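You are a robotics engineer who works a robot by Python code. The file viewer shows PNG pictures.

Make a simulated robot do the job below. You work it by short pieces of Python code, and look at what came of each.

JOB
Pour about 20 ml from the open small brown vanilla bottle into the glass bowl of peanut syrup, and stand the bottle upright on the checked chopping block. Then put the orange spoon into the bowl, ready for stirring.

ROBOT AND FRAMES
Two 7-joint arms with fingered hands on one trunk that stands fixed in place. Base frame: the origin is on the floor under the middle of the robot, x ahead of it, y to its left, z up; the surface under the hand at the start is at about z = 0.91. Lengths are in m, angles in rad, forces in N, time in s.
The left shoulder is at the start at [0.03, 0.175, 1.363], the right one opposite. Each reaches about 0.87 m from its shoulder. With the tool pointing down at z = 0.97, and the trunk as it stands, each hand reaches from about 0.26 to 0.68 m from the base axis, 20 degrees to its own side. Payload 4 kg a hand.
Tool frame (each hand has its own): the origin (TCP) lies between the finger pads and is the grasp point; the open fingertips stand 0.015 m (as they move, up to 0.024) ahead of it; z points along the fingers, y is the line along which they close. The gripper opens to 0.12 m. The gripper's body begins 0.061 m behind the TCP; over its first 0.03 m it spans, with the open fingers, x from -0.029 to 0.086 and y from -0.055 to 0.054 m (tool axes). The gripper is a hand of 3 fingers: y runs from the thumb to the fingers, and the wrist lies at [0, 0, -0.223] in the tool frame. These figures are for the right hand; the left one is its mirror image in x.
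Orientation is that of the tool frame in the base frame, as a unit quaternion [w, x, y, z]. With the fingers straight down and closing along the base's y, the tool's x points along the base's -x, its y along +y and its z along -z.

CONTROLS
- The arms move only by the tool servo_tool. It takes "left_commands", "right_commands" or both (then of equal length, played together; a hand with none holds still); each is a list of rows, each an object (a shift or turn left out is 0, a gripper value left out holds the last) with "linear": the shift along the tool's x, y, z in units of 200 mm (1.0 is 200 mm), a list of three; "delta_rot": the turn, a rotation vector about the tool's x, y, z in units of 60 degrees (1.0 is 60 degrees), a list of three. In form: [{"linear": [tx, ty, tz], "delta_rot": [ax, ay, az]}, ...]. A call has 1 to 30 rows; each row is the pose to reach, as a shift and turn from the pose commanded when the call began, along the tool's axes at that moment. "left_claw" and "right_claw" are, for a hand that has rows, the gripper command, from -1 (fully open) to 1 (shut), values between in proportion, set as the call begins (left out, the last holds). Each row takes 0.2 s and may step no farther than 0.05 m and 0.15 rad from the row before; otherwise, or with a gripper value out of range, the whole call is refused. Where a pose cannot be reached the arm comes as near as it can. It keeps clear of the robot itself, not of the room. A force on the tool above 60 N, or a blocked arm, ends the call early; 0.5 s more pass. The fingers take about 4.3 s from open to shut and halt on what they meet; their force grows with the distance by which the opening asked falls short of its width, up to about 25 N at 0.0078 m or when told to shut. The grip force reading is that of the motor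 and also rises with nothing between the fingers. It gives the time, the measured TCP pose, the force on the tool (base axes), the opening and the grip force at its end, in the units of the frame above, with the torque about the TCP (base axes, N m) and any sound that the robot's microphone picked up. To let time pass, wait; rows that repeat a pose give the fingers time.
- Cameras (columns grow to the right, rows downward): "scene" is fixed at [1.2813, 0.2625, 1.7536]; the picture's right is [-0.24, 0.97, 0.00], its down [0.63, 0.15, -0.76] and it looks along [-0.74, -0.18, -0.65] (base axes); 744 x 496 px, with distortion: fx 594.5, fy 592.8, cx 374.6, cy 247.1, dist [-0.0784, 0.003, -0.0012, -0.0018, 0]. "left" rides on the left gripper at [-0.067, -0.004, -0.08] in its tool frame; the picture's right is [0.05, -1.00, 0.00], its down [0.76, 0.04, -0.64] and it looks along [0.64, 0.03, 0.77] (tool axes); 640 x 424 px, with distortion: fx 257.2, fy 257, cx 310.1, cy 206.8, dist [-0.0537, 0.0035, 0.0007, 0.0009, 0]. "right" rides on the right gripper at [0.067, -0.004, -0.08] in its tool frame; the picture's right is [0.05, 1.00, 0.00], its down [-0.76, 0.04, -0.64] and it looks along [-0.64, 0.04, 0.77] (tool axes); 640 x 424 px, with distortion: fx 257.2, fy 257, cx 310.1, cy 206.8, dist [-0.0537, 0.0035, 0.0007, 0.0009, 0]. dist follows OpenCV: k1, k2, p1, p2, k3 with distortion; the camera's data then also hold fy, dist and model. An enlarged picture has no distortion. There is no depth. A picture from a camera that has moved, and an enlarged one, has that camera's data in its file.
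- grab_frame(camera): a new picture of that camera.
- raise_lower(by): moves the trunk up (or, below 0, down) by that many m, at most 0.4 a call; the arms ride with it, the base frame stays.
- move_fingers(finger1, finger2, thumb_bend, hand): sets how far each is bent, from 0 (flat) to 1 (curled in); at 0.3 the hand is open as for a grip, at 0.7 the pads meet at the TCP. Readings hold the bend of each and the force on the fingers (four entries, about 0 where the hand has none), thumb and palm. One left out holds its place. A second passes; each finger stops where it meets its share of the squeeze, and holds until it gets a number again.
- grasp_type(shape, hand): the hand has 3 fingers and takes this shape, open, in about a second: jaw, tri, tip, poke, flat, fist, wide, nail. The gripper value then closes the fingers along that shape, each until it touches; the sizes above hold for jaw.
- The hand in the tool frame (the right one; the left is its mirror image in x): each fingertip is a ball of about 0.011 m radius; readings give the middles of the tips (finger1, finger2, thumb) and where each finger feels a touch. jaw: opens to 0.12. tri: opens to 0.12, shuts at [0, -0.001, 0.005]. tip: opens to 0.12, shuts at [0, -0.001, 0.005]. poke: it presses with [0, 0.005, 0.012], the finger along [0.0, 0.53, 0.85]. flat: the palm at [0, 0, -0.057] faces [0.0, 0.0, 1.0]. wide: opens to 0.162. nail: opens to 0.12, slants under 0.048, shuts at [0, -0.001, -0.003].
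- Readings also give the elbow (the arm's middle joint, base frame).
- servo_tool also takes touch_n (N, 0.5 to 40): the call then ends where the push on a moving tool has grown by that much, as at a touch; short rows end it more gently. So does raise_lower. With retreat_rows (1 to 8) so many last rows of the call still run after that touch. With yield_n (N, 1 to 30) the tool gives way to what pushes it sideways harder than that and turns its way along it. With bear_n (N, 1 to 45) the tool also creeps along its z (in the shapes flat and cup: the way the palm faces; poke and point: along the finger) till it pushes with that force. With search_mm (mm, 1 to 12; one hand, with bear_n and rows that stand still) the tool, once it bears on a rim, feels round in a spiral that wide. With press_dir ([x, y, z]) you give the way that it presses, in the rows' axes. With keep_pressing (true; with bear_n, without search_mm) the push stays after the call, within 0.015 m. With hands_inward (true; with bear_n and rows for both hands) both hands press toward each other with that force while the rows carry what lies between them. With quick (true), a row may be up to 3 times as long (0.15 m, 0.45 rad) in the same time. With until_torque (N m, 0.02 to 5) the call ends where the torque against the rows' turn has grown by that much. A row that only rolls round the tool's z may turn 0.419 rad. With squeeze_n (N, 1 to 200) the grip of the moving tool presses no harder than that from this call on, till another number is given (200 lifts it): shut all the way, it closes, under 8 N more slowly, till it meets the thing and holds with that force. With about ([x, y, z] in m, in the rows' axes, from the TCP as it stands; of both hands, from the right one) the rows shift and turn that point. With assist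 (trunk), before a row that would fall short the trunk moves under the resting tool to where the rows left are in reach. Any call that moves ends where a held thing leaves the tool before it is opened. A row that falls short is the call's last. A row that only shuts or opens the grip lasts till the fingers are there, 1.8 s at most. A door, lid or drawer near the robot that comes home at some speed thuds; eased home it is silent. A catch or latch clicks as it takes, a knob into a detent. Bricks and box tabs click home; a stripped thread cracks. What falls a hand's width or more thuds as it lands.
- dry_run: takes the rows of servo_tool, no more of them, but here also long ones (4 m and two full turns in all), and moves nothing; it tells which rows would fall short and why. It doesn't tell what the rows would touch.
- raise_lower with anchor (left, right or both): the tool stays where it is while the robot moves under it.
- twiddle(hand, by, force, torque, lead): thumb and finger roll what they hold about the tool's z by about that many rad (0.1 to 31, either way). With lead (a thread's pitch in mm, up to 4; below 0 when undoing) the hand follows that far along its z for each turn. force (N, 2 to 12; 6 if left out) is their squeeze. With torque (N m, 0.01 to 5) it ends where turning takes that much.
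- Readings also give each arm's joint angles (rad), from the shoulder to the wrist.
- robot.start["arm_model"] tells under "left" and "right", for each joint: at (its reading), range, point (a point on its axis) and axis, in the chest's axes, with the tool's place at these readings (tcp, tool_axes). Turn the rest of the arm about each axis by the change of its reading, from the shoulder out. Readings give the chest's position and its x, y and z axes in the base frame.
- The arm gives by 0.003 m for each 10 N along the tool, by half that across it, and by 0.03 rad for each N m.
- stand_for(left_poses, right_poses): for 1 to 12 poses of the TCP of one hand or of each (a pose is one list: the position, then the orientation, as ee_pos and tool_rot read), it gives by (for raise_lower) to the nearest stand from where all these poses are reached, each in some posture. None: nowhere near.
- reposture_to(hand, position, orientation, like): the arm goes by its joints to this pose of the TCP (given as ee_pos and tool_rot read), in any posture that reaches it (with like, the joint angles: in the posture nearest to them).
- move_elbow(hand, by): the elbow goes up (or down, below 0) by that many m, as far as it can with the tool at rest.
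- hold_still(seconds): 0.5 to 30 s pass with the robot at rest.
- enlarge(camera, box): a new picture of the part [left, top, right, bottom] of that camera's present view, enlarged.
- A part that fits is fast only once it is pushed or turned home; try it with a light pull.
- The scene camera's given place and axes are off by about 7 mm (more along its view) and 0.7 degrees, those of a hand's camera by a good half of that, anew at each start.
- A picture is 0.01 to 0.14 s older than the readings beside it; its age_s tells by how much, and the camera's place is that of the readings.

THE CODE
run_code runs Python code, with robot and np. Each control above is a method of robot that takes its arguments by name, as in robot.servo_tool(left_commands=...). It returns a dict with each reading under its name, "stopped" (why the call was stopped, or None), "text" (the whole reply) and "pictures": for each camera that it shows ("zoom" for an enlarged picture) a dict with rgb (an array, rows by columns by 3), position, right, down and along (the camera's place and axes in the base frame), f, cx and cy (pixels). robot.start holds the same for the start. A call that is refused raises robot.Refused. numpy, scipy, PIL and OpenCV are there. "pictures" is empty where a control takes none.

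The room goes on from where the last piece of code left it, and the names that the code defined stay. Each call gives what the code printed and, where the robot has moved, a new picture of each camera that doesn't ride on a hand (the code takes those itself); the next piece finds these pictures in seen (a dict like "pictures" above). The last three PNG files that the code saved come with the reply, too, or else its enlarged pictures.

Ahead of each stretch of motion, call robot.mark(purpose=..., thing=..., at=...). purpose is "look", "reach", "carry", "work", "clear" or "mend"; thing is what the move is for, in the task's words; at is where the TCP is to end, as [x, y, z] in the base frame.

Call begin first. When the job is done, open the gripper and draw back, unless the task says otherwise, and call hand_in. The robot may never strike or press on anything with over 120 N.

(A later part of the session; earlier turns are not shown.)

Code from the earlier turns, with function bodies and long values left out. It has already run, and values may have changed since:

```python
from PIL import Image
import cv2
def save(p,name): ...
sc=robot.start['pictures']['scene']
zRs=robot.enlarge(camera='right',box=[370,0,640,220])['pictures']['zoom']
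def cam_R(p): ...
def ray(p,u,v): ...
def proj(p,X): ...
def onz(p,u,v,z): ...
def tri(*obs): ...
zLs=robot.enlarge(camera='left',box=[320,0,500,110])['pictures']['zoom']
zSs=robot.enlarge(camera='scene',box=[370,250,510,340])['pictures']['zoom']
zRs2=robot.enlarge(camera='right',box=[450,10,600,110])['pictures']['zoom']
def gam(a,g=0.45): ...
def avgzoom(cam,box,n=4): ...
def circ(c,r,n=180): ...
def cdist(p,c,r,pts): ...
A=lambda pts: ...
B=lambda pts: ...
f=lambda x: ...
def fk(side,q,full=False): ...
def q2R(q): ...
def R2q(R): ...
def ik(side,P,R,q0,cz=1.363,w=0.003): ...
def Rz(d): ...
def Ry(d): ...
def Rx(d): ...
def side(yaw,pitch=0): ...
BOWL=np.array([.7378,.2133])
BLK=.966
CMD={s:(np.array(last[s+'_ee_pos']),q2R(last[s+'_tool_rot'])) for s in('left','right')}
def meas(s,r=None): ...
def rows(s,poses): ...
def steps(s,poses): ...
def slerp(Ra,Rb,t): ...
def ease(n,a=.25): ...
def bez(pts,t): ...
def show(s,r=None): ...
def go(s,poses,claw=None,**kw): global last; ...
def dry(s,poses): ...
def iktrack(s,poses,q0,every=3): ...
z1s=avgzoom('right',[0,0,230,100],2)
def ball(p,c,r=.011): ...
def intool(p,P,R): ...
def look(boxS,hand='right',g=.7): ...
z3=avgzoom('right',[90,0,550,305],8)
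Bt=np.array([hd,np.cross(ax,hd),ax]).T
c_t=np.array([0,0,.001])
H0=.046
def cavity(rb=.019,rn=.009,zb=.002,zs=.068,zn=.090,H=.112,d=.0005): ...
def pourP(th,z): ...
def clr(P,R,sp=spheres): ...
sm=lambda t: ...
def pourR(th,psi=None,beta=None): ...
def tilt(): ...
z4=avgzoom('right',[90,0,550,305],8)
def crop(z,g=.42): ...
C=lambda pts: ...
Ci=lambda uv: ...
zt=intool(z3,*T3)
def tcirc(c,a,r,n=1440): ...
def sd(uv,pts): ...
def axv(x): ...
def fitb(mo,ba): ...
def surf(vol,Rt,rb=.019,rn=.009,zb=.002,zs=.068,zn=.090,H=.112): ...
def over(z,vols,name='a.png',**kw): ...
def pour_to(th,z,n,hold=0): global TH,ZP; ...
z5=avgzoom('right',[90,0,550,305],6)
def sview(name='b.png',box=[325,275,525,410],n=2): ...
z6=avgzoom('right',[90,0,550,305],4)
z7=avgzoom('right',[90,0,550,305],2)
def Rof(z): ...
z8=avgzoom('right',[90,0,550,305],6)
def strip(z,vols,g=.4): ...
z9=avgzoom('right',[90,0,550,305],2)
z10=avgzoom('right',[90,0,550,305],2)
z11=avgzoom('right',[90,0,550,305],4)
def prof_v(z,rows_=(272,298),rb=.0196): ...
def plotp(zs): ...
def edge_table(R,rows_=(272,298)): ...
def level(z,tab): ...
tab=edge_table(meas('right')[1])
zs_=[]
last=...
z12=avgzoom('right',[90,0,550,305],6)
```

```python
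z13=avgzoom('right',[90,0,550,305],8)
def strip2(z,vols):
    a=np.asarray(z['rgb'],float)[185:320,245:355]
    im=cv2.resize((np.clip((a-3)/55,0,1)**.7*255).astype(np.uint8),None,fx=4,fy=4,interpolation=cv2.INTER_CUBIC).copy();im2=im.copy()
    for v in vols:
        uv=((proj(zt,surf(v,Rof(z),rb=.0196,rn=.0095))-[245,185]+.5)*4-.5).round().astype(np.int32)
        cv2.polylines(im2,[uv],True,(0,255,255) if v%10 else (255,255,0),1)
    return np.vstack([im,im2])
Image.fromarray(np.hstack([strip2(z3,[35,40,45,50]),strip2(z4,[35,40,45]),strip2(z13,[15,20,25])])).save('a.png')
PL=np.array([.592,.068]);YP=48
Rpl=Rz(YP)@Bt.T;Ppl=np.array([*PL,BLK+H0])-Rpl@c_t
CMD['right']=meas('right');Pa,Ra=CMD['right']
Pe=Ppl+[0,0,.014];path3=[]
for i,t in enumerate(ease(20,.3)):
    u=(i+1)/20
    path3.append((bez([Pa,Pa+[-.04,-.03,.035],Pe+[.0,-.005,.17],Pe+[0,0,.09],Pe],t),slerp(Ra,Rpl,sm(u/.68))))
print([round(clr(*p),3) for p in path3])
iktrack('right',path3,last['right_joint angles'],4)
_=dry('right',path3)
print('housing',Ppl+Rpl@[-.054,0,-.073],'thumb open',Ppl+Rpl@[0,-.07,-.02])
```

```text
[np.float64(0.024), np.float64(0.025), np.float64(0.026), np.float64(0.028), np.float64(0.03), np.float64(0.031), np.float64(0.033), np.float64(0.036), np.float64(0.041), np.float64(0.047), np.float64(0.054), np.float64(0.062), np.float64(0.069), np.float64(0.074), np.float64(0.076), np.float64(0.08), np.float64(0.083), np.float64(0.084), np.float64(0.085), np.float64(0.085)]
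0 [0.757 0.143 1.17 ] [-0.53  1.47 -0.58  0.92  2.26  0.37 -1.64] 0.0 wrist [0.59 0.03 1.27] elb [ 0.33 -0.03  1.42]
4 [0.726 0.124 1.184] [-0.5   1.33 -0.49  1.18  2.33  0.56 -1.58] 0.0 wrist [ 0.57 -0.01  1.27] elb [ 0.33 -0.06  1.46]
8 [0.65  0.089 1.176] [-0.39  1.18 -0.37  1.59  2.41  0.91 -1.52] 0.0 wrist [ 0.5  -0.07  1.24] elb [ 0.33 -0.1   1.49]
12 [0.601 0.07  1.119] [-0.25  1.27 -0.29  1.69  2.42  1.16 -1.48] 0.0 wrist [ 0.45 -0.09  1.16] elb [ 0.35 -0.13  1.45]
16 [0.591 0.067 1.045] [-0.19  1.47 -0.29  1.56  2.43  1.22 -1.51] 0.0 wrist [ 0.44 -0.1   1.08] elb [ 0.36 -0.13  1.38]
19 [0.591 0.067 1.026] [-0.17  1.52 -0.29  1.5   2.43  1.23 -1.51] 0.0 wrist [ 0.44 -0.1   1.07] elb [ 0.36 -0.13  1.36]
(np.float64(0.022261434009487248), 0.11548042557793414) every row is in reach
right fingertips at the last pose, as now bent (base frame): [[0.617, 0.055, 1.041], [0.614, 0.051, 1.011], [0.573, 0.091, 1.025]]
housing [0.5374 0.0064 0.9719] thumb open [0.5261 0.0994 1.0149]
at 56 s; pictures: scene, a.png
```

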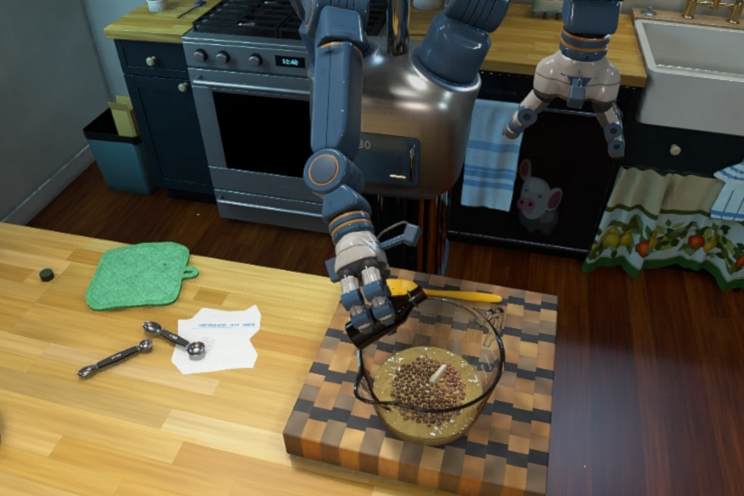

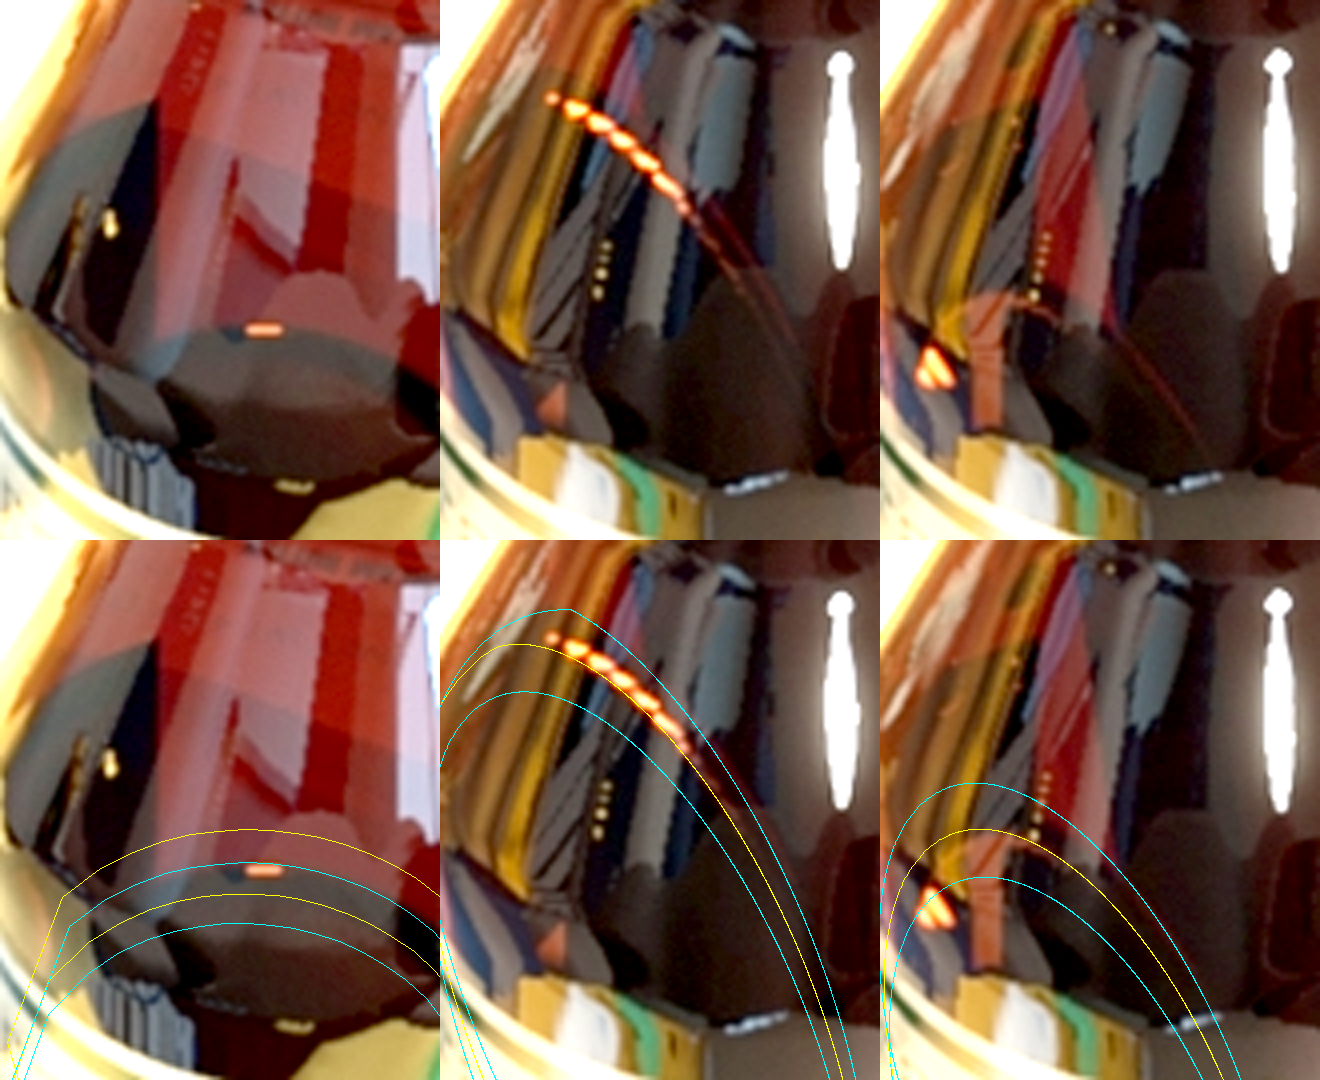

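```python
PL=np.array([.594,.073])
Rpl=Rz(YP)@Bt.T;Ppl=np.array([*PL,BLK+H0])-Rpl@c_t
Pe=Ppl+[0,0,.010];path3=[]
for i,t in enumerate(ease(20,.3)):
    u=(i+1)/20
    path3.append((bez([Pa,Pa+[-.04,-.03,.035],Pe+[.0,-.005,.17],Pe+[0,0,.09],Pe],t),slerp(Ra,Rpl,sm(u/.68))))
robot.mark(purpose='carry',thing='small brown vanilla bottle',at=[float(v) for v in Ppl])
go('right',path3);print(tilt())
z14=avgzoom('right',[90,0,550,305],6)
R14,S14=look([280,240,460,380])
Image.fromarray(np.hstack([strip2(z3,[35,40,45,50]),strip2(z14,[15,20,25,30])])).save('c.png')
```

```text
t 60.7 stopped None {'ee_pos': [0.5942, 0.074, 1.0217], 'tool_rot': [-0.255, 0.699, 0.313, 0.589], 'force': [1.0, -0.4, -2.2], 'wrist_torque': [0.03, 0.01, -0.01], 'opening': 0.0369, 'grasp_force': 18.0, 'shape': 'jaw', 'bend': [0.59, 0.58, 0.58], 'finger forces': [8.5, 8.3, 0.1, 0.1, 16.8, 0.1], 'fingertips': [[0.0145, 0.0287, 0.0034], [-0.0145, 0.0278, 0.0042], [0.0001, -0.0288, 0.0026]], 'touch': [[0.0151, 0.0205, 0.0036], [-0.0145, 0.0208, 0.003], [-0.0004, -0.0206, 0.0017]], 'joint angles': [-0.192, 1.545, -0.3, 1.484, 2.461, 1.227, -1.506], 'elbow': [0.3617, -0.1155, 1.3588]} {"right joints allow a turn about the tool's z of": [6.283, -1.92], 'trunk travel left (down, up)': [-0.425, 0.115], 'chest position': [0.0003, -0.0005, 1.3629]}
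 err [ 0.0009  0.0017 -0.0005] [ 0.0197 -0.0932 -0.4585]
0.09527423299056093
at 61 s; pictures: scene, a.png, b.png, c.png
```

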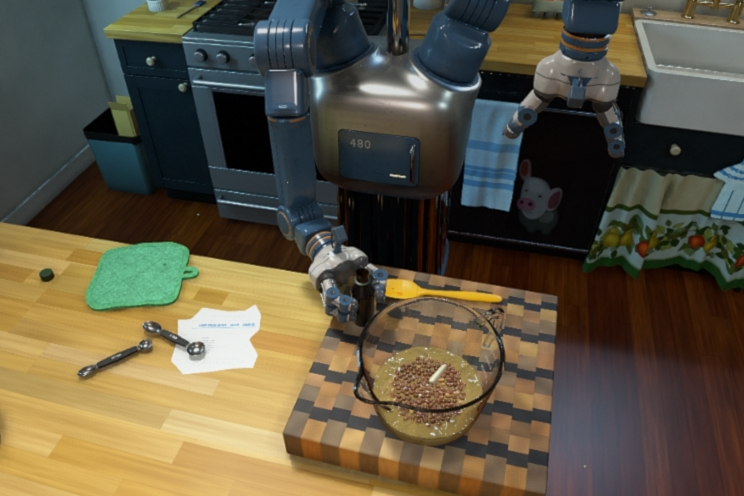

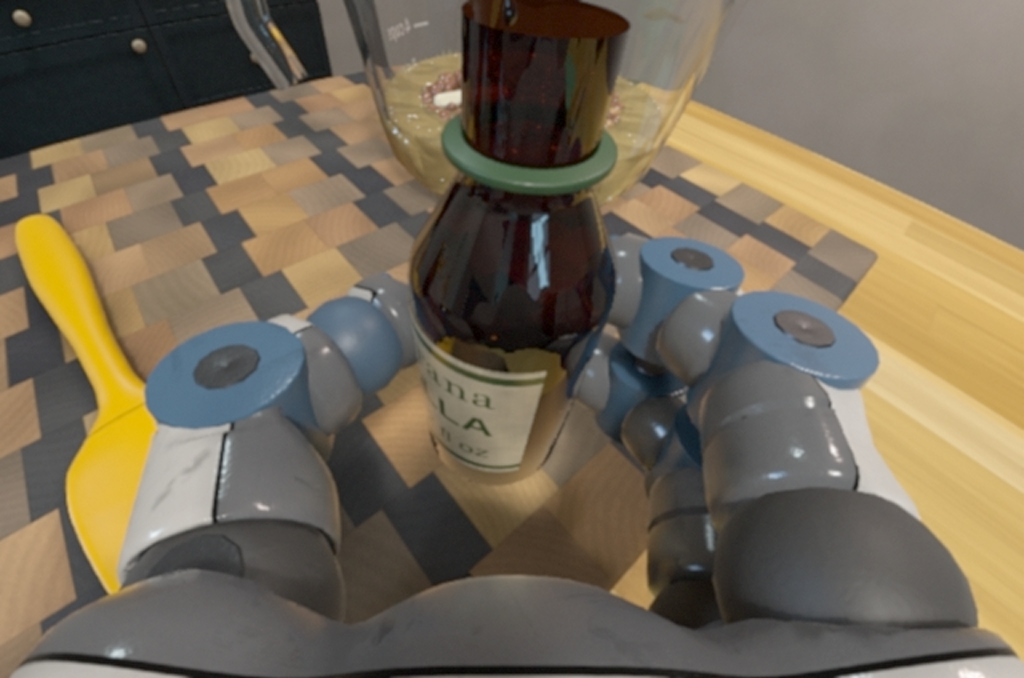

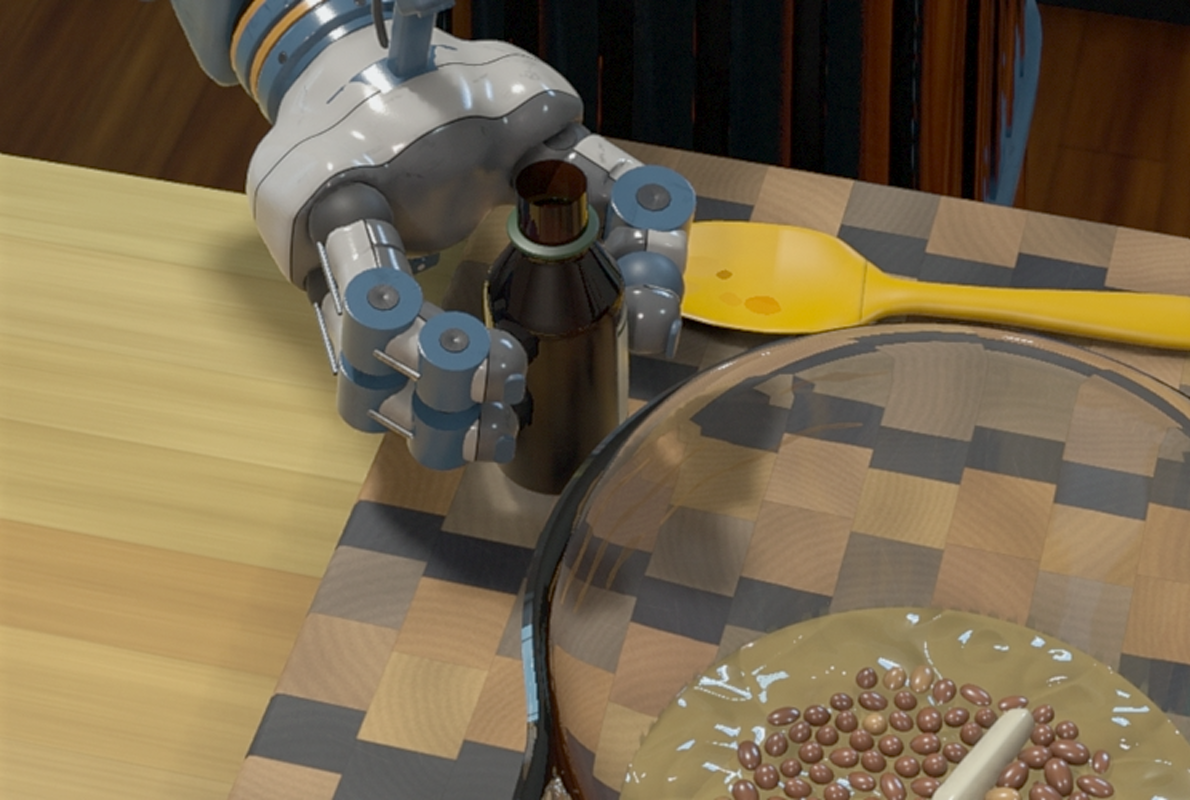

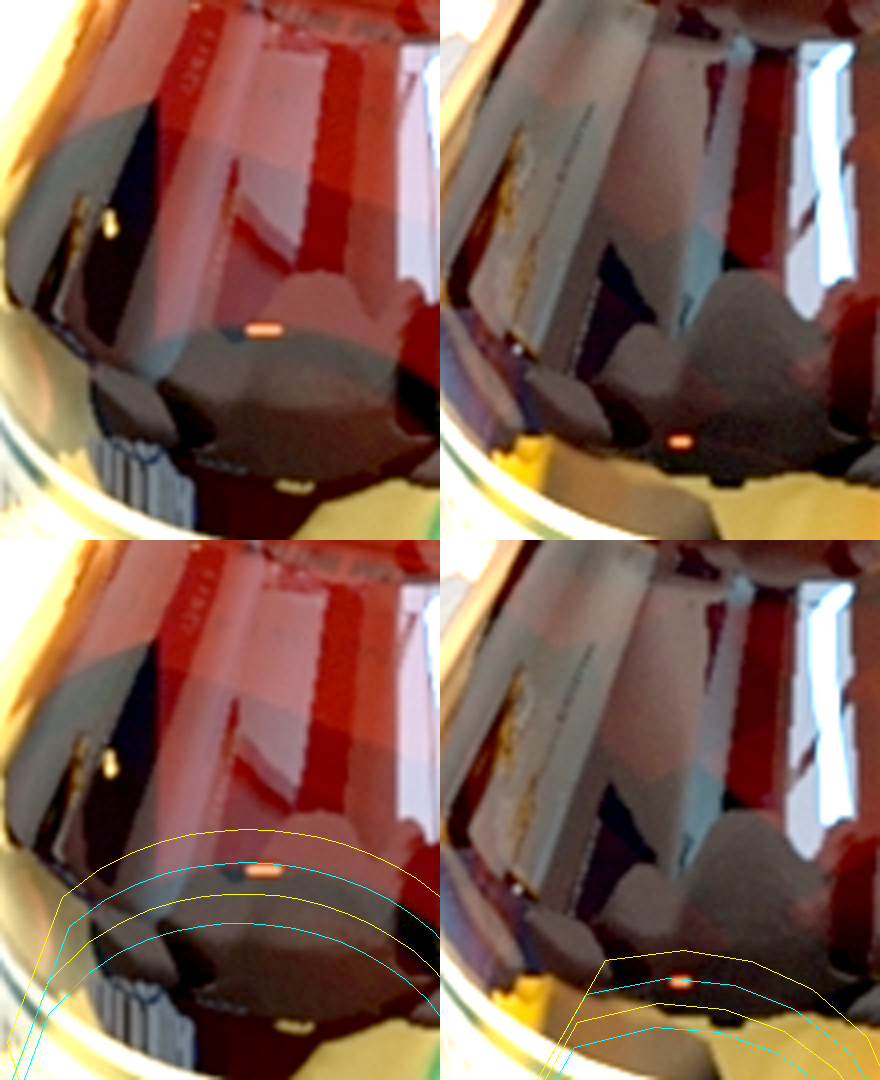

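```python
CMD['right']=meas('right');P,R=CMD['right']
go('right',[(P+[0,0,-d],R) for d in(.003,.006,.008,.0095,.011,.0125,.014)],touch_n=2.5)
R15,S15=look([280,240,460,380])
```

```text
t 62.0 stopped stopped in row 4 (right hand): the force on the tool changed by as much as was asked; the commanded pose now lies on the row's line, as far along as the tool got {'ee_pos': [0.5941, 0.0735, 1.017], 'tool_rot': [-0.255, 0.7, 0.314, 0.588], 'force': [-0.4, -0.2, -1.2], 'wrist_torque': [-0.01, 0.02, 0.02], 'opening': 0.0372, 'grasp_force': 17.8, 'shape': 'jaw', 'bend': [0.59, 0.58, 0.58], 'finger forces': [8.6, 8.4, 0.0, 0.1, 16.9, 0.0], 'fingertips': [[0.0145, 0.0287, 0.0034], [-0.0145, 0.0278, 0.0042], [0.0001, -0.0288, 0.0026]], 'touch': [[0.0156, 0.02, 0.0032], [-0.015, 0.0213, 0.0028], [-0.001, -0.02, 0.0022]], 'joint angles': [-0.185, 1.559, -0.3, 1.468, 2.459, 1.225, -1.504], 'elbow': [0.358, -0.1169, 1.3524]} {"right joints allow a turn about the tool's z of": [5.934, -1.92], 'trunk travel left (down, up)': [-0.425, 0.115], 'chest position': [0.0002, -0.0005, 1.3629], 'stopped in row 4 (right hand)': "the force on the tool changed by as much as was asked; the commanded pose now lies on the row's line, as far along as the tool got"}
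 err [0. 0. 0.] [0. 0. 0.]
at 62 s; pictures: scene, a.png, b.png
```

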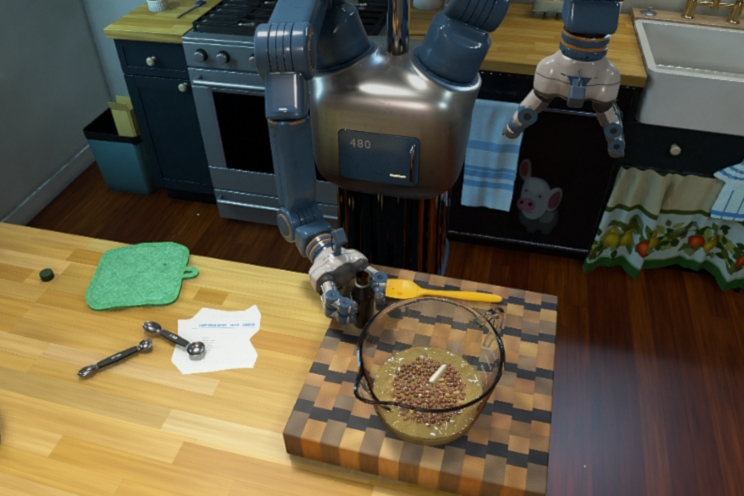

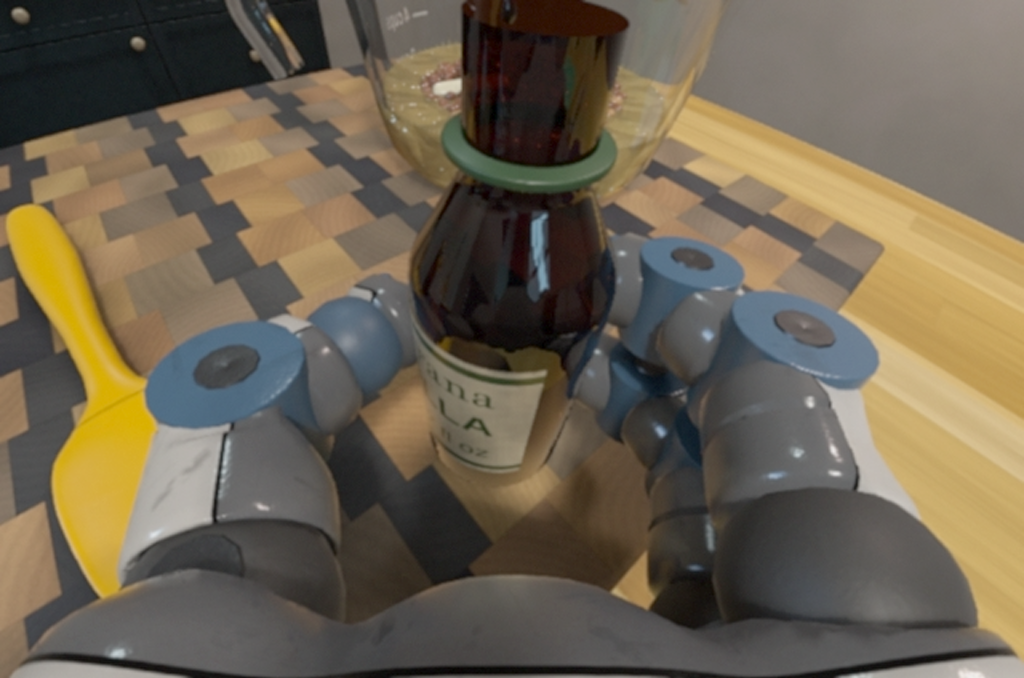

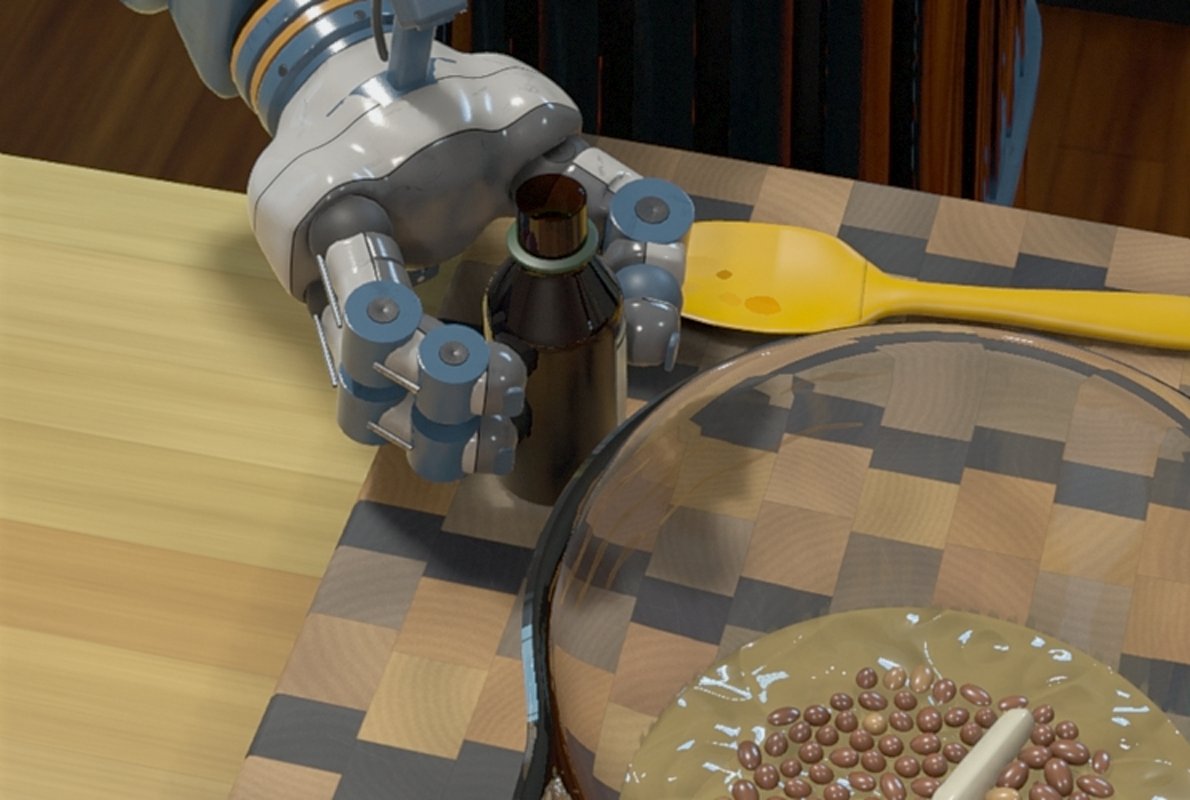

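```python
for zt0 in (.910,.912):
    b=onz(z1s,581/1.8,682/1.8,zt0);o,r_=ray(z1s,473/1.8,456/1.8);t=((b-o)[:2]@r_[:2])/(r_[:2]@r_[:2]);print(b,o+t*r_)
for uv in ((881,247),):
    print('far corner',tri((R15,uv[0]/1.6,uv[1]/1.6),(sc,283.5,433),(zRs,119,393)))
print('spoon end',tri((R15,24/1.6,208/1.6),(zSs,701,271),(zLs,55,286)))
zsp=avgzoom('right',[0,110,220,380],3);Image.fromarray(cv2.resize(gam(zsp['rgb'],.7),None,fx=2,fy=2,interpolation=cv2.INTER_CUBIC)).save('a.png')
# ortho views of the block at two heights
def ortho(p,z,x=(.52,.66),y=(.1,.3),s=3000):
    X,Y=np.meshgrid(np.arange(x[0],x[1],1/s),np.arange(y[0],y[1],1/s));uv=proj(p,np.c_[X.ravel(),Y.ravel(),np.full(X.size,z)]).astype(np.float32)
    return cv2.remap(np.asarray(p['rgb']).astype(np.float32),uv[:,0].reshape(X.shape),uv[:,1].reshape(X.shape),cv2.INTER_LINEAR)
for z in np.arange(.960,.980,.002):
    a=ortho(R15,z,(.54,.62),(.17,.28),1500).mean(2);b=ortho(zRs,z,(.535,.625),(.165,.285),1500).mean(2)
    m=cv2.matchTemplate(b,a,cv2.TM_CCOEFF_NORMED);print(round(z,3),m.max().round(3),np.array(np.unravel_index(m.argmax(),m.shape))/1.5-5)
```

```text
[0.484  0.0247 0.91  ] [0.4848 0.0244 0.966 ]
[0.4819 0.019  0.912 ] [0.4828 0.0187 0.9672]
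far corner (array([0.8389, 0.0137, 0.9676]), [0.0036824097775233467, 0.0017161303164254138, 0.0022809050018329424])
spoon end (array([0.4843, 0.3103, 0.9726]), [0.0007172039926543292, 0.000831962621484756, 0.0009862754992239911])
0.96 0.899 [-3.      1.6667]
0.962 0.926 [-1.6667  1.    ]
0.964 0.944 [-0.3333  1.    ]
0.966 0.957 [1. 1.]
0.968 0.965 [2.3333 1.    ]
0.97 0.971 [3.6667 0.3333]
0.972 0.972 [4.3333 0.3333]
0.974 0.945 [4.3333 0.3333]
0.976 0.909 [ 4.3333 -0.3333]
0.978 0.873 [ 4.3333 -0.3333]
0.98 0.836 [ 4.3333 -0.3333]
at 62 s; pictures: a.png
```

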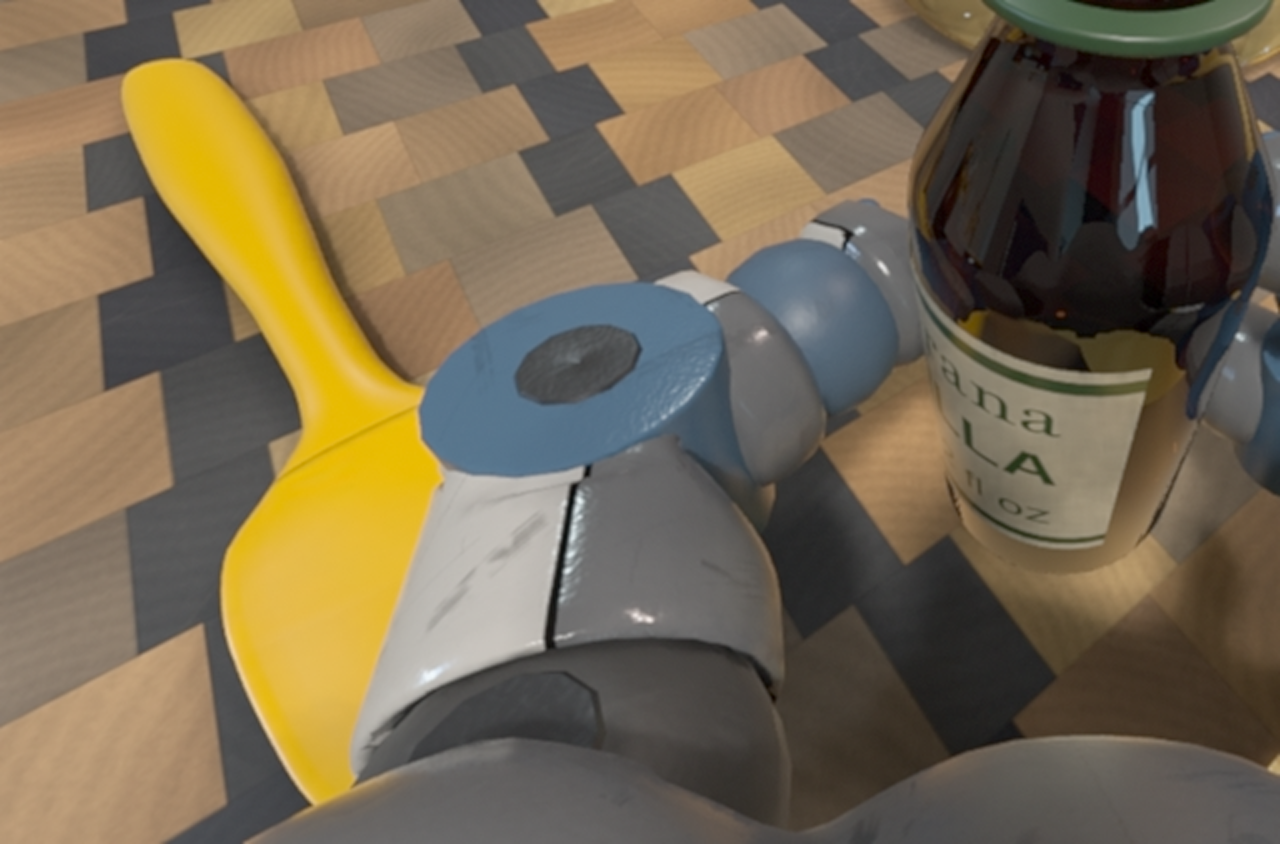

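```python
P,R=CMD['right']
go('right',[(P+[0,0,-d],R) for d in(.001,.002,.003,.0035,.0035,.0035)],touch_n=5)
```

```text
t 63.4 stopped stopped in row 4 (right hand): the force on the tool changed by as much as was asked; the commanded pose now lies on the row's line, as far along as the tool got {'ee_pos': [0.5944, 0.0736, 1.0168], 'tool_rot': [-0.256, 0.7, 0.314, 0.588], 'force': [0.4, 0.1, 1.4], 'wrist_torque': [0.0, 0.0, 0.0], 'opening': 0.037, 'grasp_force': 17.7, 'shape': 'jaw', 'bend': [0.59, 0.58, 0.58], 'finger forces': [8.9, 8.5, 0.0, 0.0, 17.2, 0.1], 'fingertips': [[0.0145, 0.0287, 0.0034], [-0.0145, 0.0278, 0.0042], [0.0001, -0.0288, 0.0026]], 'touch': [[0.0152, 0.0201, 0.003], [-0.015, 0.0215, 0.0036], [-0.0002, -0.0207, 0.0023]], 'joint angles': [-0.183, 1.56, -0.298, 1.464, 2.457, 1.225, -1.504], 'elbow': [0.3564, -0.117, 1.3509]} {"right joints allow a turn about the tool's z of": [5.934, -1.92], 'trunk travel left (down, up)': [-0.425, 0.115], 'chest position': [0.0, -0.0005, 1.3629], 'stopped in row 4 (right hand)': "the force on the tool changed by as much as was asked; the commanded pose now lies on the row's line, as far along as the tool got"}
 err [0. 0. 0.] [0. 0. 0.]
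at 63 s; pictures: scene
```

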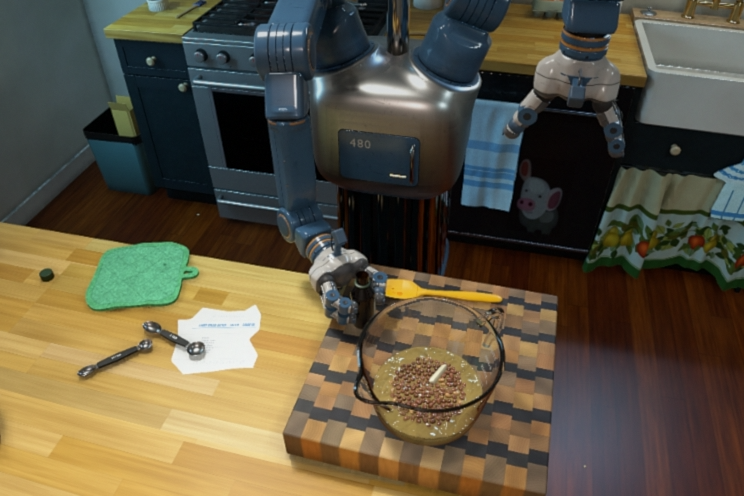

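```python
P,R=CMD['right']
robot.mark(purpose='clear',thing='small brown vanilla bottle',at=[.46,-.17,1.12])
go('right',[(P,R)],claw=-.4)
R16,S16=look([280,240,460,380])
```

```text
t 65.1 stopped None {'ee_pos': [0.5947, 0.0734, 1.0162], 'tool_rot': [-0.256, 0.7, 0.314, 0.589], 'force': [-0.2, 0.6, 0.8], 'mean force': [0.02, 0.05, 0.57], 'wrist_torque': [0.02, -0.01, 0.01], 'opening': 0.0832, 'grasp_force': 0.0, 'shape': 'jaw', 'bend': [0.42, 0.42, 0.42], 'finger forces': [0.0, 0.0, 0.1, 0.0, 0.0, 0.0], 'fingertips': [[0.0153, 0.0529, 0.0052], [-0.0158, 0.0517, 0.0054], [-0.0006, -0.0546, 0.0033]], 'joint angles': [-0.183, 1.56, -0.298, 1.463, 2.459, 1.225, -1.506], 'elbow': [0.3593, -0.1183, 1.3506]} {"right joints allow a turn about the tool's z of": [5.934, -1.92], 'trunk travel left (down, up)': [-0.425, 0.115], 'chest position': [0.0002, -0.0005, 1.3629]}
 err [ 0.0003 -0.0002 -0.0006] [ 0.036  -0.0802 -0.0293]
at 65 s; pictures: scene, a.png, b.png
```

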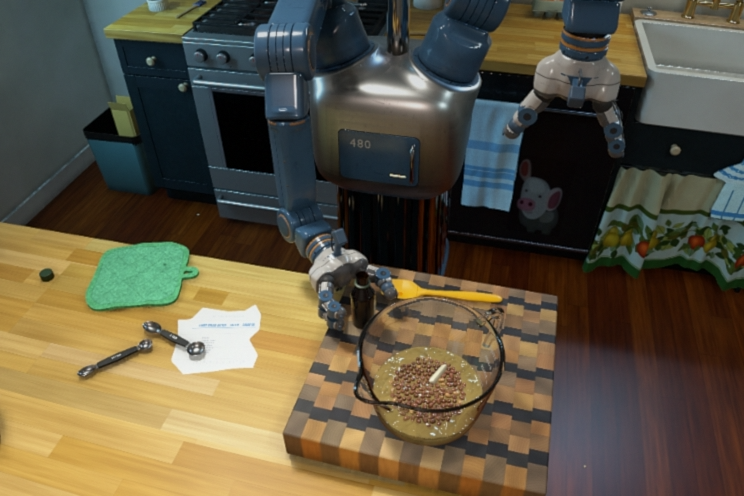

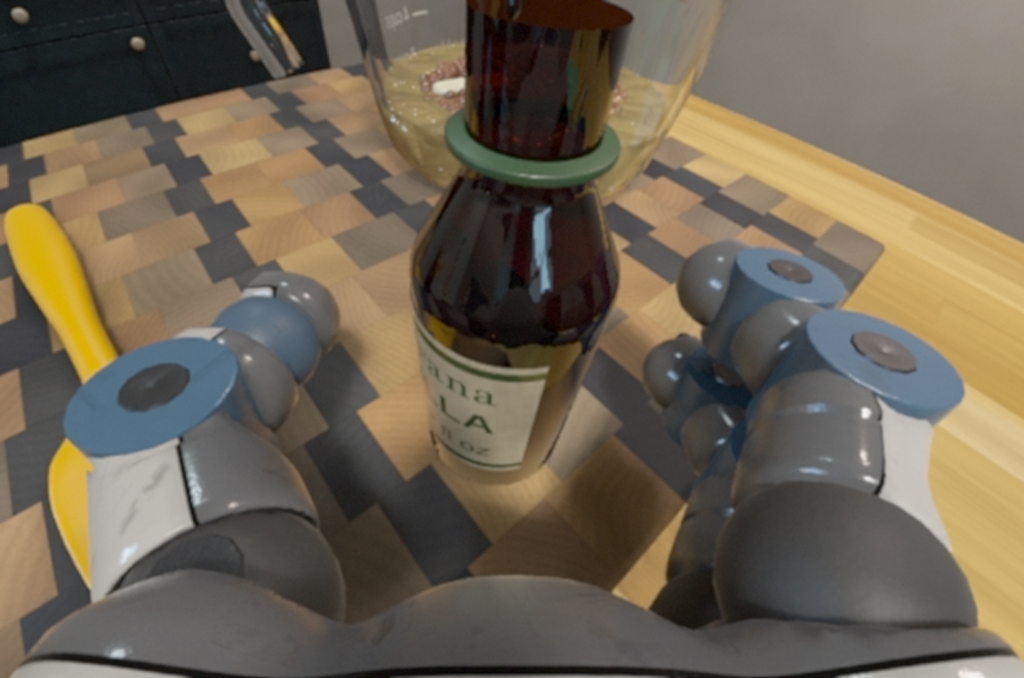

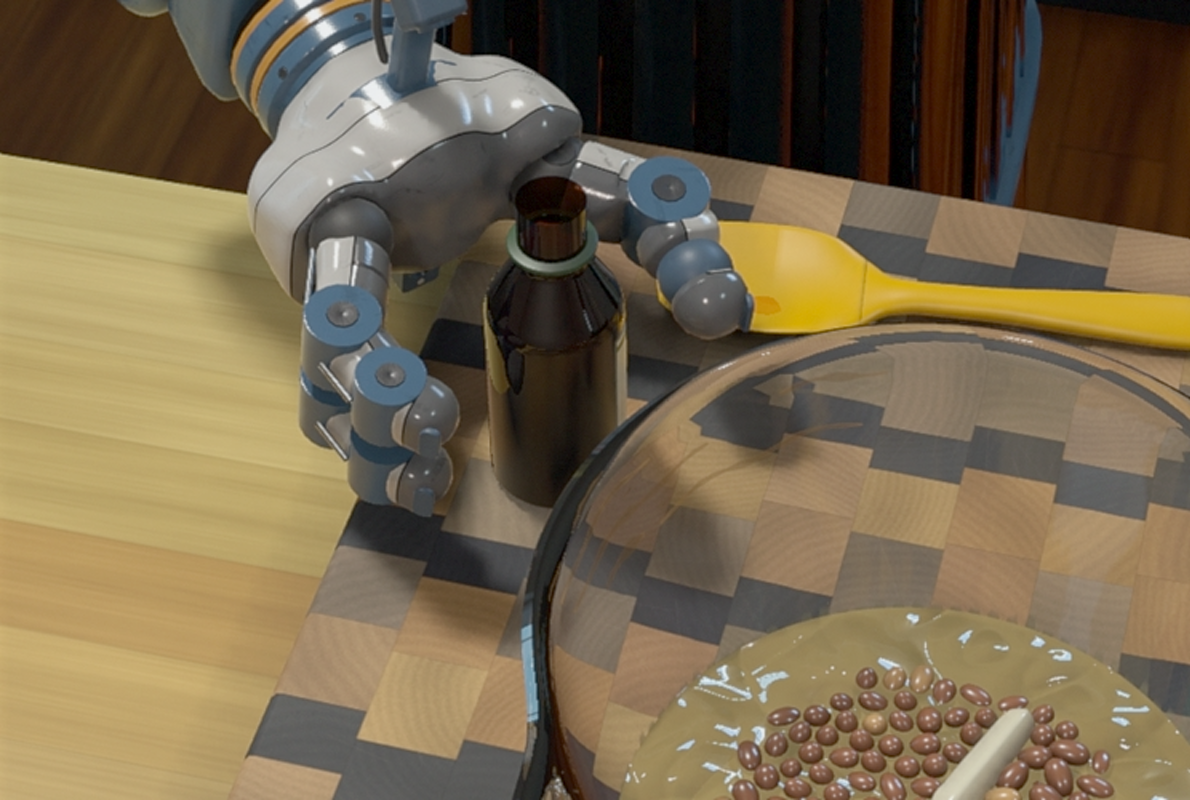

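```python
def ymask(p):
    a=np.asarray(p['rgb'],float);return (a[...,2]<.33*a[...,0])&(a[...,1]>.6*a[...,0])&(a[...,0]>70)
E=np.array([.4843,.3104,.975]);Tp=np.array([.5085,.088,.977]);dsp=(Tp-E)/np.linalg.norm(Tp-E);wsp=np.cross([0,0,1],dsp);wsp/=np.linalg.norm(wsp)
for s_ in(.02,.035,.05,.065,.09,.12):
    out=[]
    for p in(zLs,zRs2,zSs,zsp):
        c=E+dsp*s_;v=c-p['position'];m=np.cross(v,dsp);m/=np.linalg.norm(m);m*=np.sign(m@wsp)
        t=np.arange(-.02,.02,.0002);uv=proj(p,c+np.outer(t,m)).round().astype(int);k=ymask(p)[uv[:,1].clip(0,421),uv[:,0].clip(0,639 if p is not zSs else 743)]
        out.append((round(np.degrees(np.arcsin(m[2]))),round(1e3*t[k].mean(),1),round(.2*k.sum(),1)))
    print(s_,[tuple(float(x) for x in o) for o in out])
qL=np.array(last['left_joint angles'])
def spoonR(az,el,rho):
    u=np.array([np.cos(np.radians(az)),np.sin(np.radians(az)),0]);d=-u*np.cos(np.radians(el))-np.array([0,0,np.sin(np.radians(el))])
    n=-u*np.sin(np.radians(el))+np.array([0,0,np.cos(np.radians(el))]);w=np.cross([0,0,1],u)
    z=-(n*np.cos(np.radians(rho))+w*np.sin(np.radians(rho)));return np.array([d,np.cross(z,d),z]).T,u
d0=dsp*[1,1,0];d0/=np.linalg.norm(d0);RgA=np.array([d0,np.cross([0,0,-1],d0),[0,0,-1]]).T
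for nm,F in(('A',np.eye(3)),('B',Rz(180))):
    q=qL
    for t in np.linspace(0,1,6):q,e=ik('left',CMD['left'][0]*(1-t)+t*(E+.04*dsp),slerp(CMD['left'][1],RgA@F,t),q)
    print(nm,'grasp',q.round(2),round(e,4));qg=q
    for az,rho in((90,30),(90,40),(70,25),(70,35),(50,20),(50,30)):
        R,u=spoonR(az,57,rho);P=np.array([*BOWL,1.13])+.114*u;q=qg
        for t in np.linspace(0,1,6):q,e=ik('left',(E+.04*dsp)*(1-t)+t*P,slerp(RgA@F,R@F,t),q)
        q2,e2=ik('left',P+[0,0,.12],R@F,q)
        print('  ',az,rho,q.round(2),round(e,4),round(e2,4))
```

```text
0.02 [(-13.0, 0.4, 19.4), (11.0, 2.0, 18.6), (-45.0, 2.0, 15.4), (-14.0, 1.5, 18.4)]
0.035 [(-13.0, 0.1, 20.8), (11.0, 2.0, 20.2), (-45.0, 2.1, 16.8), (-14.0, 1.6, 20.2)]
0.05 [(-13.0, 0.1, 21.6), (11.0, 1.9, 21.2), (-45.0, 2.0, 17.0), (-14.0, 1.4, 20.6)]
0.065 [(-13.0, -0.1, 19.6), (11.0, 2.4, 18.2), (-45.0, 2.0, 17.0), (-14.0, 1.1, 20.8)]
0.09 [(-13.0, 0.1, 13.8), (11.0, 2.3, 14.4), (-45.0, 1.9, 14.0), (-14.0, 0.7, 17.6)]
0.12 [(-13.0, -0.4, 10.2), (11.0, 2.1, 11.0), (-45.0, 2.1, 11.2), (-14.0, 0.5, 13.2)]
A grasp [ 0.01  1.11 -0.42  1.6   0.09  0.39  2.97] 0.0
   90 30 [-0.35  1.92 -1.87  0.87  0.8   0.59  2.97] 0.0002 0.0
   90 40 [-0.44  1.83 -1.58  1.11  0.58  0.19  2.97] 0.0001 0.0
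   70 25 [-0.3   1.68 -1.38  0.84  0.19  0.27  2.97] 0.0001 0.0
   70 35 [-0.33  1.63 -1.28  1.03  0.09 -0.06  2.97] 0.0 0.0
   50 20 [-0.17  1.55 -1.03  0.73 -0.24  0.13  2.88] 0.0 0.0
   50 30 [-0.14  1.47 -0.9   0.87 -0.25 -0.15  2.73] 0.0 0.0
B grasp [ 0.36  1.06  0.07  1.6  -0.85  0.53  0.54] 0.0
   90 30 [-0.12  1.4  -0.44  0.87 -1.4   0.79  0.78] 0.0 0.0
   90 40 [-0.19  1.35 -0.59  1.11 -1.71  0.6   1.21] 0.0 0.0
   70 25 [-0.06  1.38 -0.42  0.84 -1.52  0.55  0.66] 0.0 0.0
   70 35 [-0.06  1.31 -0.46  1.03 -2.09  0.43  1.23] 0.0001 0.0001
   50 20 [ 0.01  1.4  -0.35  0.73 -1.58  0.34  0.43] 0.0001 0.0001
   50 30 [ 0.13  1.31 -0.14  0.87 -2.39  0.27  1.01] 0.0001 0.0002
at 65 s; pictures: none, as the robot has not moved
```

```python
CMD['right']=meas('right');P,R=CMD['right']
Pe=np.array([.46,-.12,1.15])
robot.mark(purpose='clear',thing='small brown vanilla bottle',at=[float(v) for v in Pe])
go('right',[(bez([P,P-.08*R[:,2],P-.15*R[:,2],Pe],t),R) for t in ease(11,.3)])
Psg=np.array([.490,.2677,.977])
robot.mark(purpose='reach',thing='orange spoon',at=[float(v) for v in Psg])
last=robot.grasp_type(shape='nail',hand='left');show('left')
R17,S17=look([280,240,560,440])
```

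```text
t 67.8 stopped None {'ee_pos': [0.4587, -0.1221, 1.1492], 'tool_rot': [-0.255, 0.7, 0.314, 0.589], 'force': [-0.4, -0.3, 0.1], 'wrist_torque': [0.0, 0.01, -0.05], 'opening': 0.084, 'grasp_force': 0.0, 'shape': 'jaw', 'bend': [0.42, 0.42, 0.42], 'finger forces': [0.0, 0.0, 0.0, 0.1, 0.0, 0.1], 'fingertips': [[0.0153, 0.0529, 0.0052], [-0.0158, 0.0517, 0.0054], [-0.0006, -0.0546, 0.0033]], 'joint angles': [-0.07, 1.059, -0.644, 2.227, 2.053, 1.648, -1.609], 'elbow': [0.3356, -0.2213, 1.4903]} {"right joints allow a turn about the tool's z of": [4.887, -1.571], 'trunk travel left (down, up)': [-0.425, 0.115], 'chest position': [0.0002, -0.0005, 1.3624]}
 err [-0.0013 -0.0021 -0.0008] [-0.0802 -0.036  -0.0674]
t 68.7 stopped None {'ee_pos': [0.5118, 0.3486, 1.3356], 'tool_rot': [0.0, 0.0, 1.0, 0.001], 'force': [-0.6, 0.0, 0.5], 'wrist_torque': [-0.02, 0.02, 0.03], 'opening': 0.12, 'grasp_force': 0.1, 'shape': 'nail', 'bend': [0.3, 0.3, 0.3], 'finger forces': [0.1, 0.1, 0.1, 0.0, 0.0, 0.1], 'fingertips': [[-0.0161, 0.0707, 0.0051], [0.0147, 0.0714, 0.0052], [0.0007, -0.0728, 0.0029]], 'joint angles': [0.173, 0.475, -0.035, 1.328, -0.342, 1.281, 1.457], 'elbow': [0.2108, 0.3007, 1.6139]} {'trunk travel left (down, up)': [-0.425, 0.115], 'chest position': [0.0001, -0.0005, 1.3624]}
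 err [ 0.0002 -0.0001  0.0002] [0. 0. 0.]
at 69 s; pictures: scene, a.png, b.png
```

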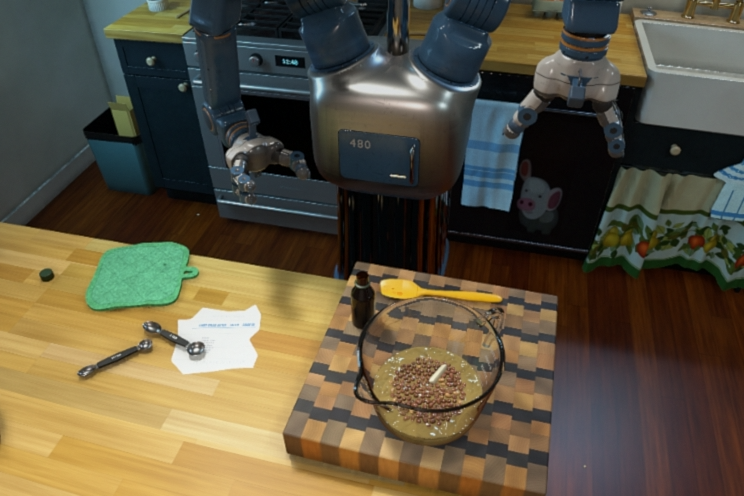

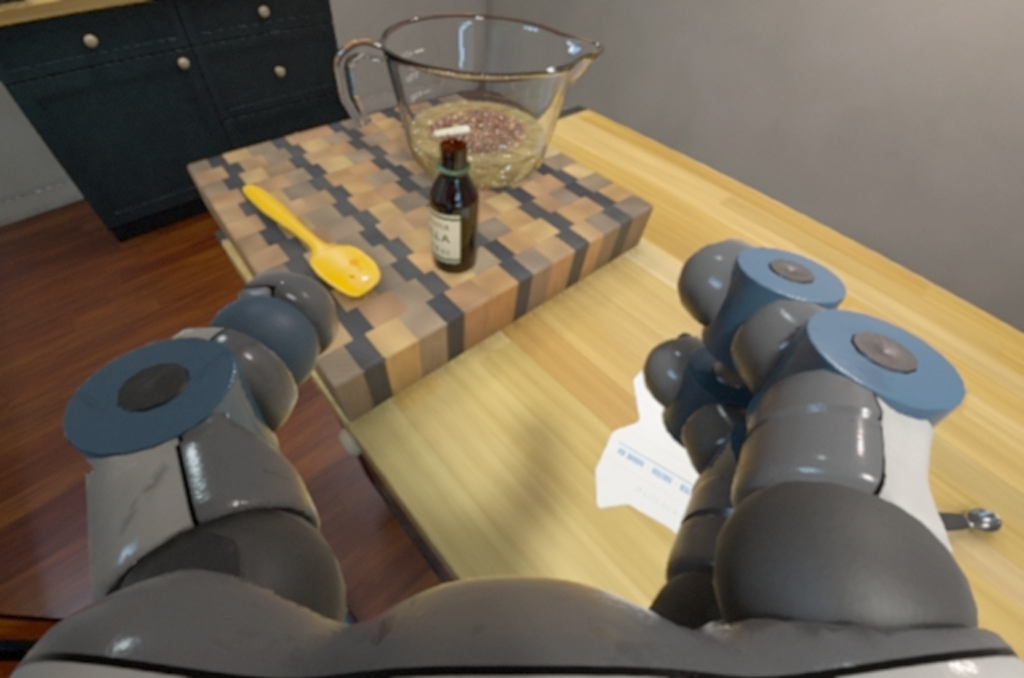

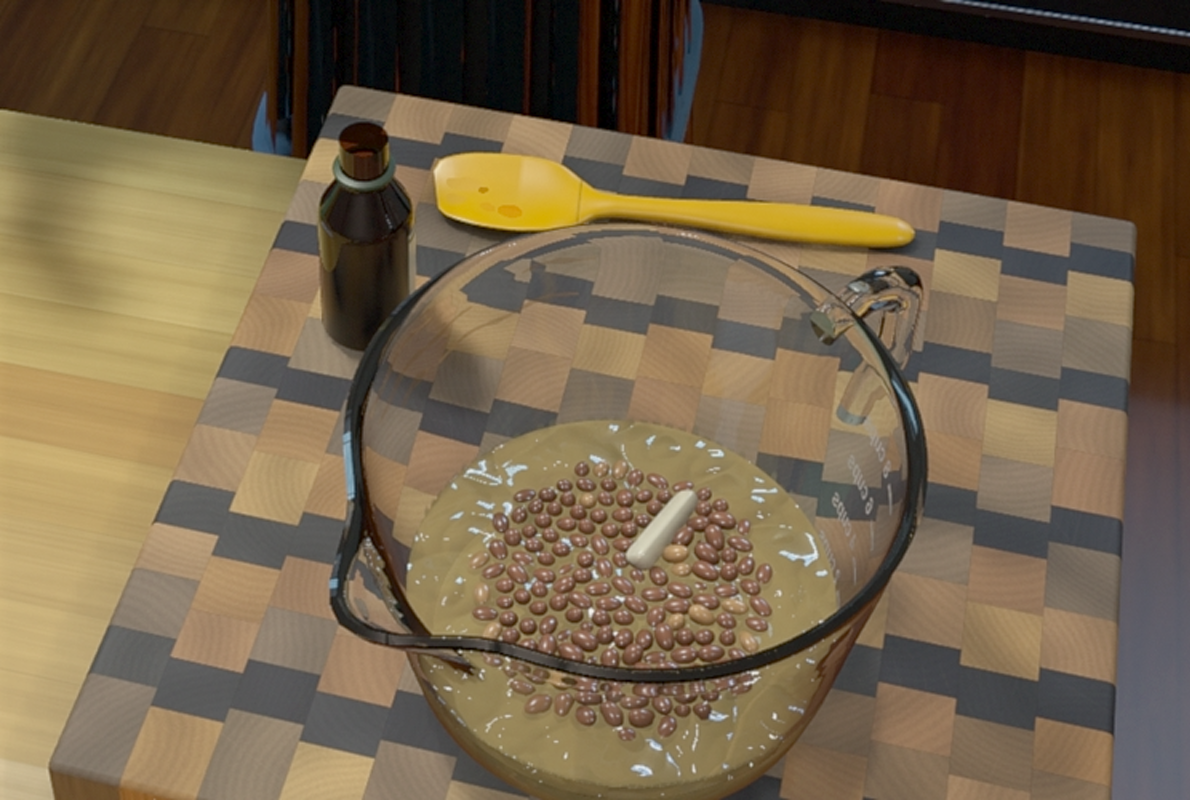

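```python
CMD['left']=meas('left');P,R=CMD['left'];RgB=RgA@Rz(180)
Pe=Psg+[0,0,.03]
p=[(bez([P,P+[-.01,-.05,-.1],Pe+[0,0,.12],Pe],t),slerp(R,RgB,min(1,t/.95))) for t in ease(18,.28)]
_=dry('left',p)
go('left',p,claw=.43)
L1,S18=look([400,220,560,330],'left')
```

```text
(np.float64(0.02680174716631385), 0.11877931483928786) every row is in reach
left fingertips at the last pose, as now bent (base frame): [[0.562, 0.26, 1.002], [0.559, 0.289, 1.002], [0.418, 0.259, 1.004]]
t 72.8 stopped None {'ee_pos': [0.4894, 0.2671, 1.0064], 'tool_rot': [0.0, 0.667, 0.745, -0.001], 'force': [-0.3, -0.3, 0.3], 'wrist_torque': [0.01, -0.02, 0.02], 'opening': 0.0341, 'grasp_force': 0.1, 'shape': 'nail', 'bend': [0.64, 0.64, 0.51], 'finger forces': [0.0, 0.1, 0.0, 0.1, 0.1, 0.0], 'fingertips': [[-0.0151, 0.0273, -0.0032], [0.0145, 0.0267, -0.0029], [0.0002, -0.0291, -0.0049]], 'joint angles': [0.333, 0.976, 0.073, 1.655, -0.808, 0.557, 0.518], 'elbow': [0.3124, 0.3167, 1.479]} {"left joints allow a turn about the tool's z of": [3.665, -3.84], 'trunk travel left (down, up)': [-0.425, 0.115], 'chest position': [0.0002, -0.0005, 1.3626]}
 err [-0.0006 -0.0006 -0.0006] [-0.0853  0.0765  0.1136]
at 73 s; pictures: scene, a.png, b.png
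```

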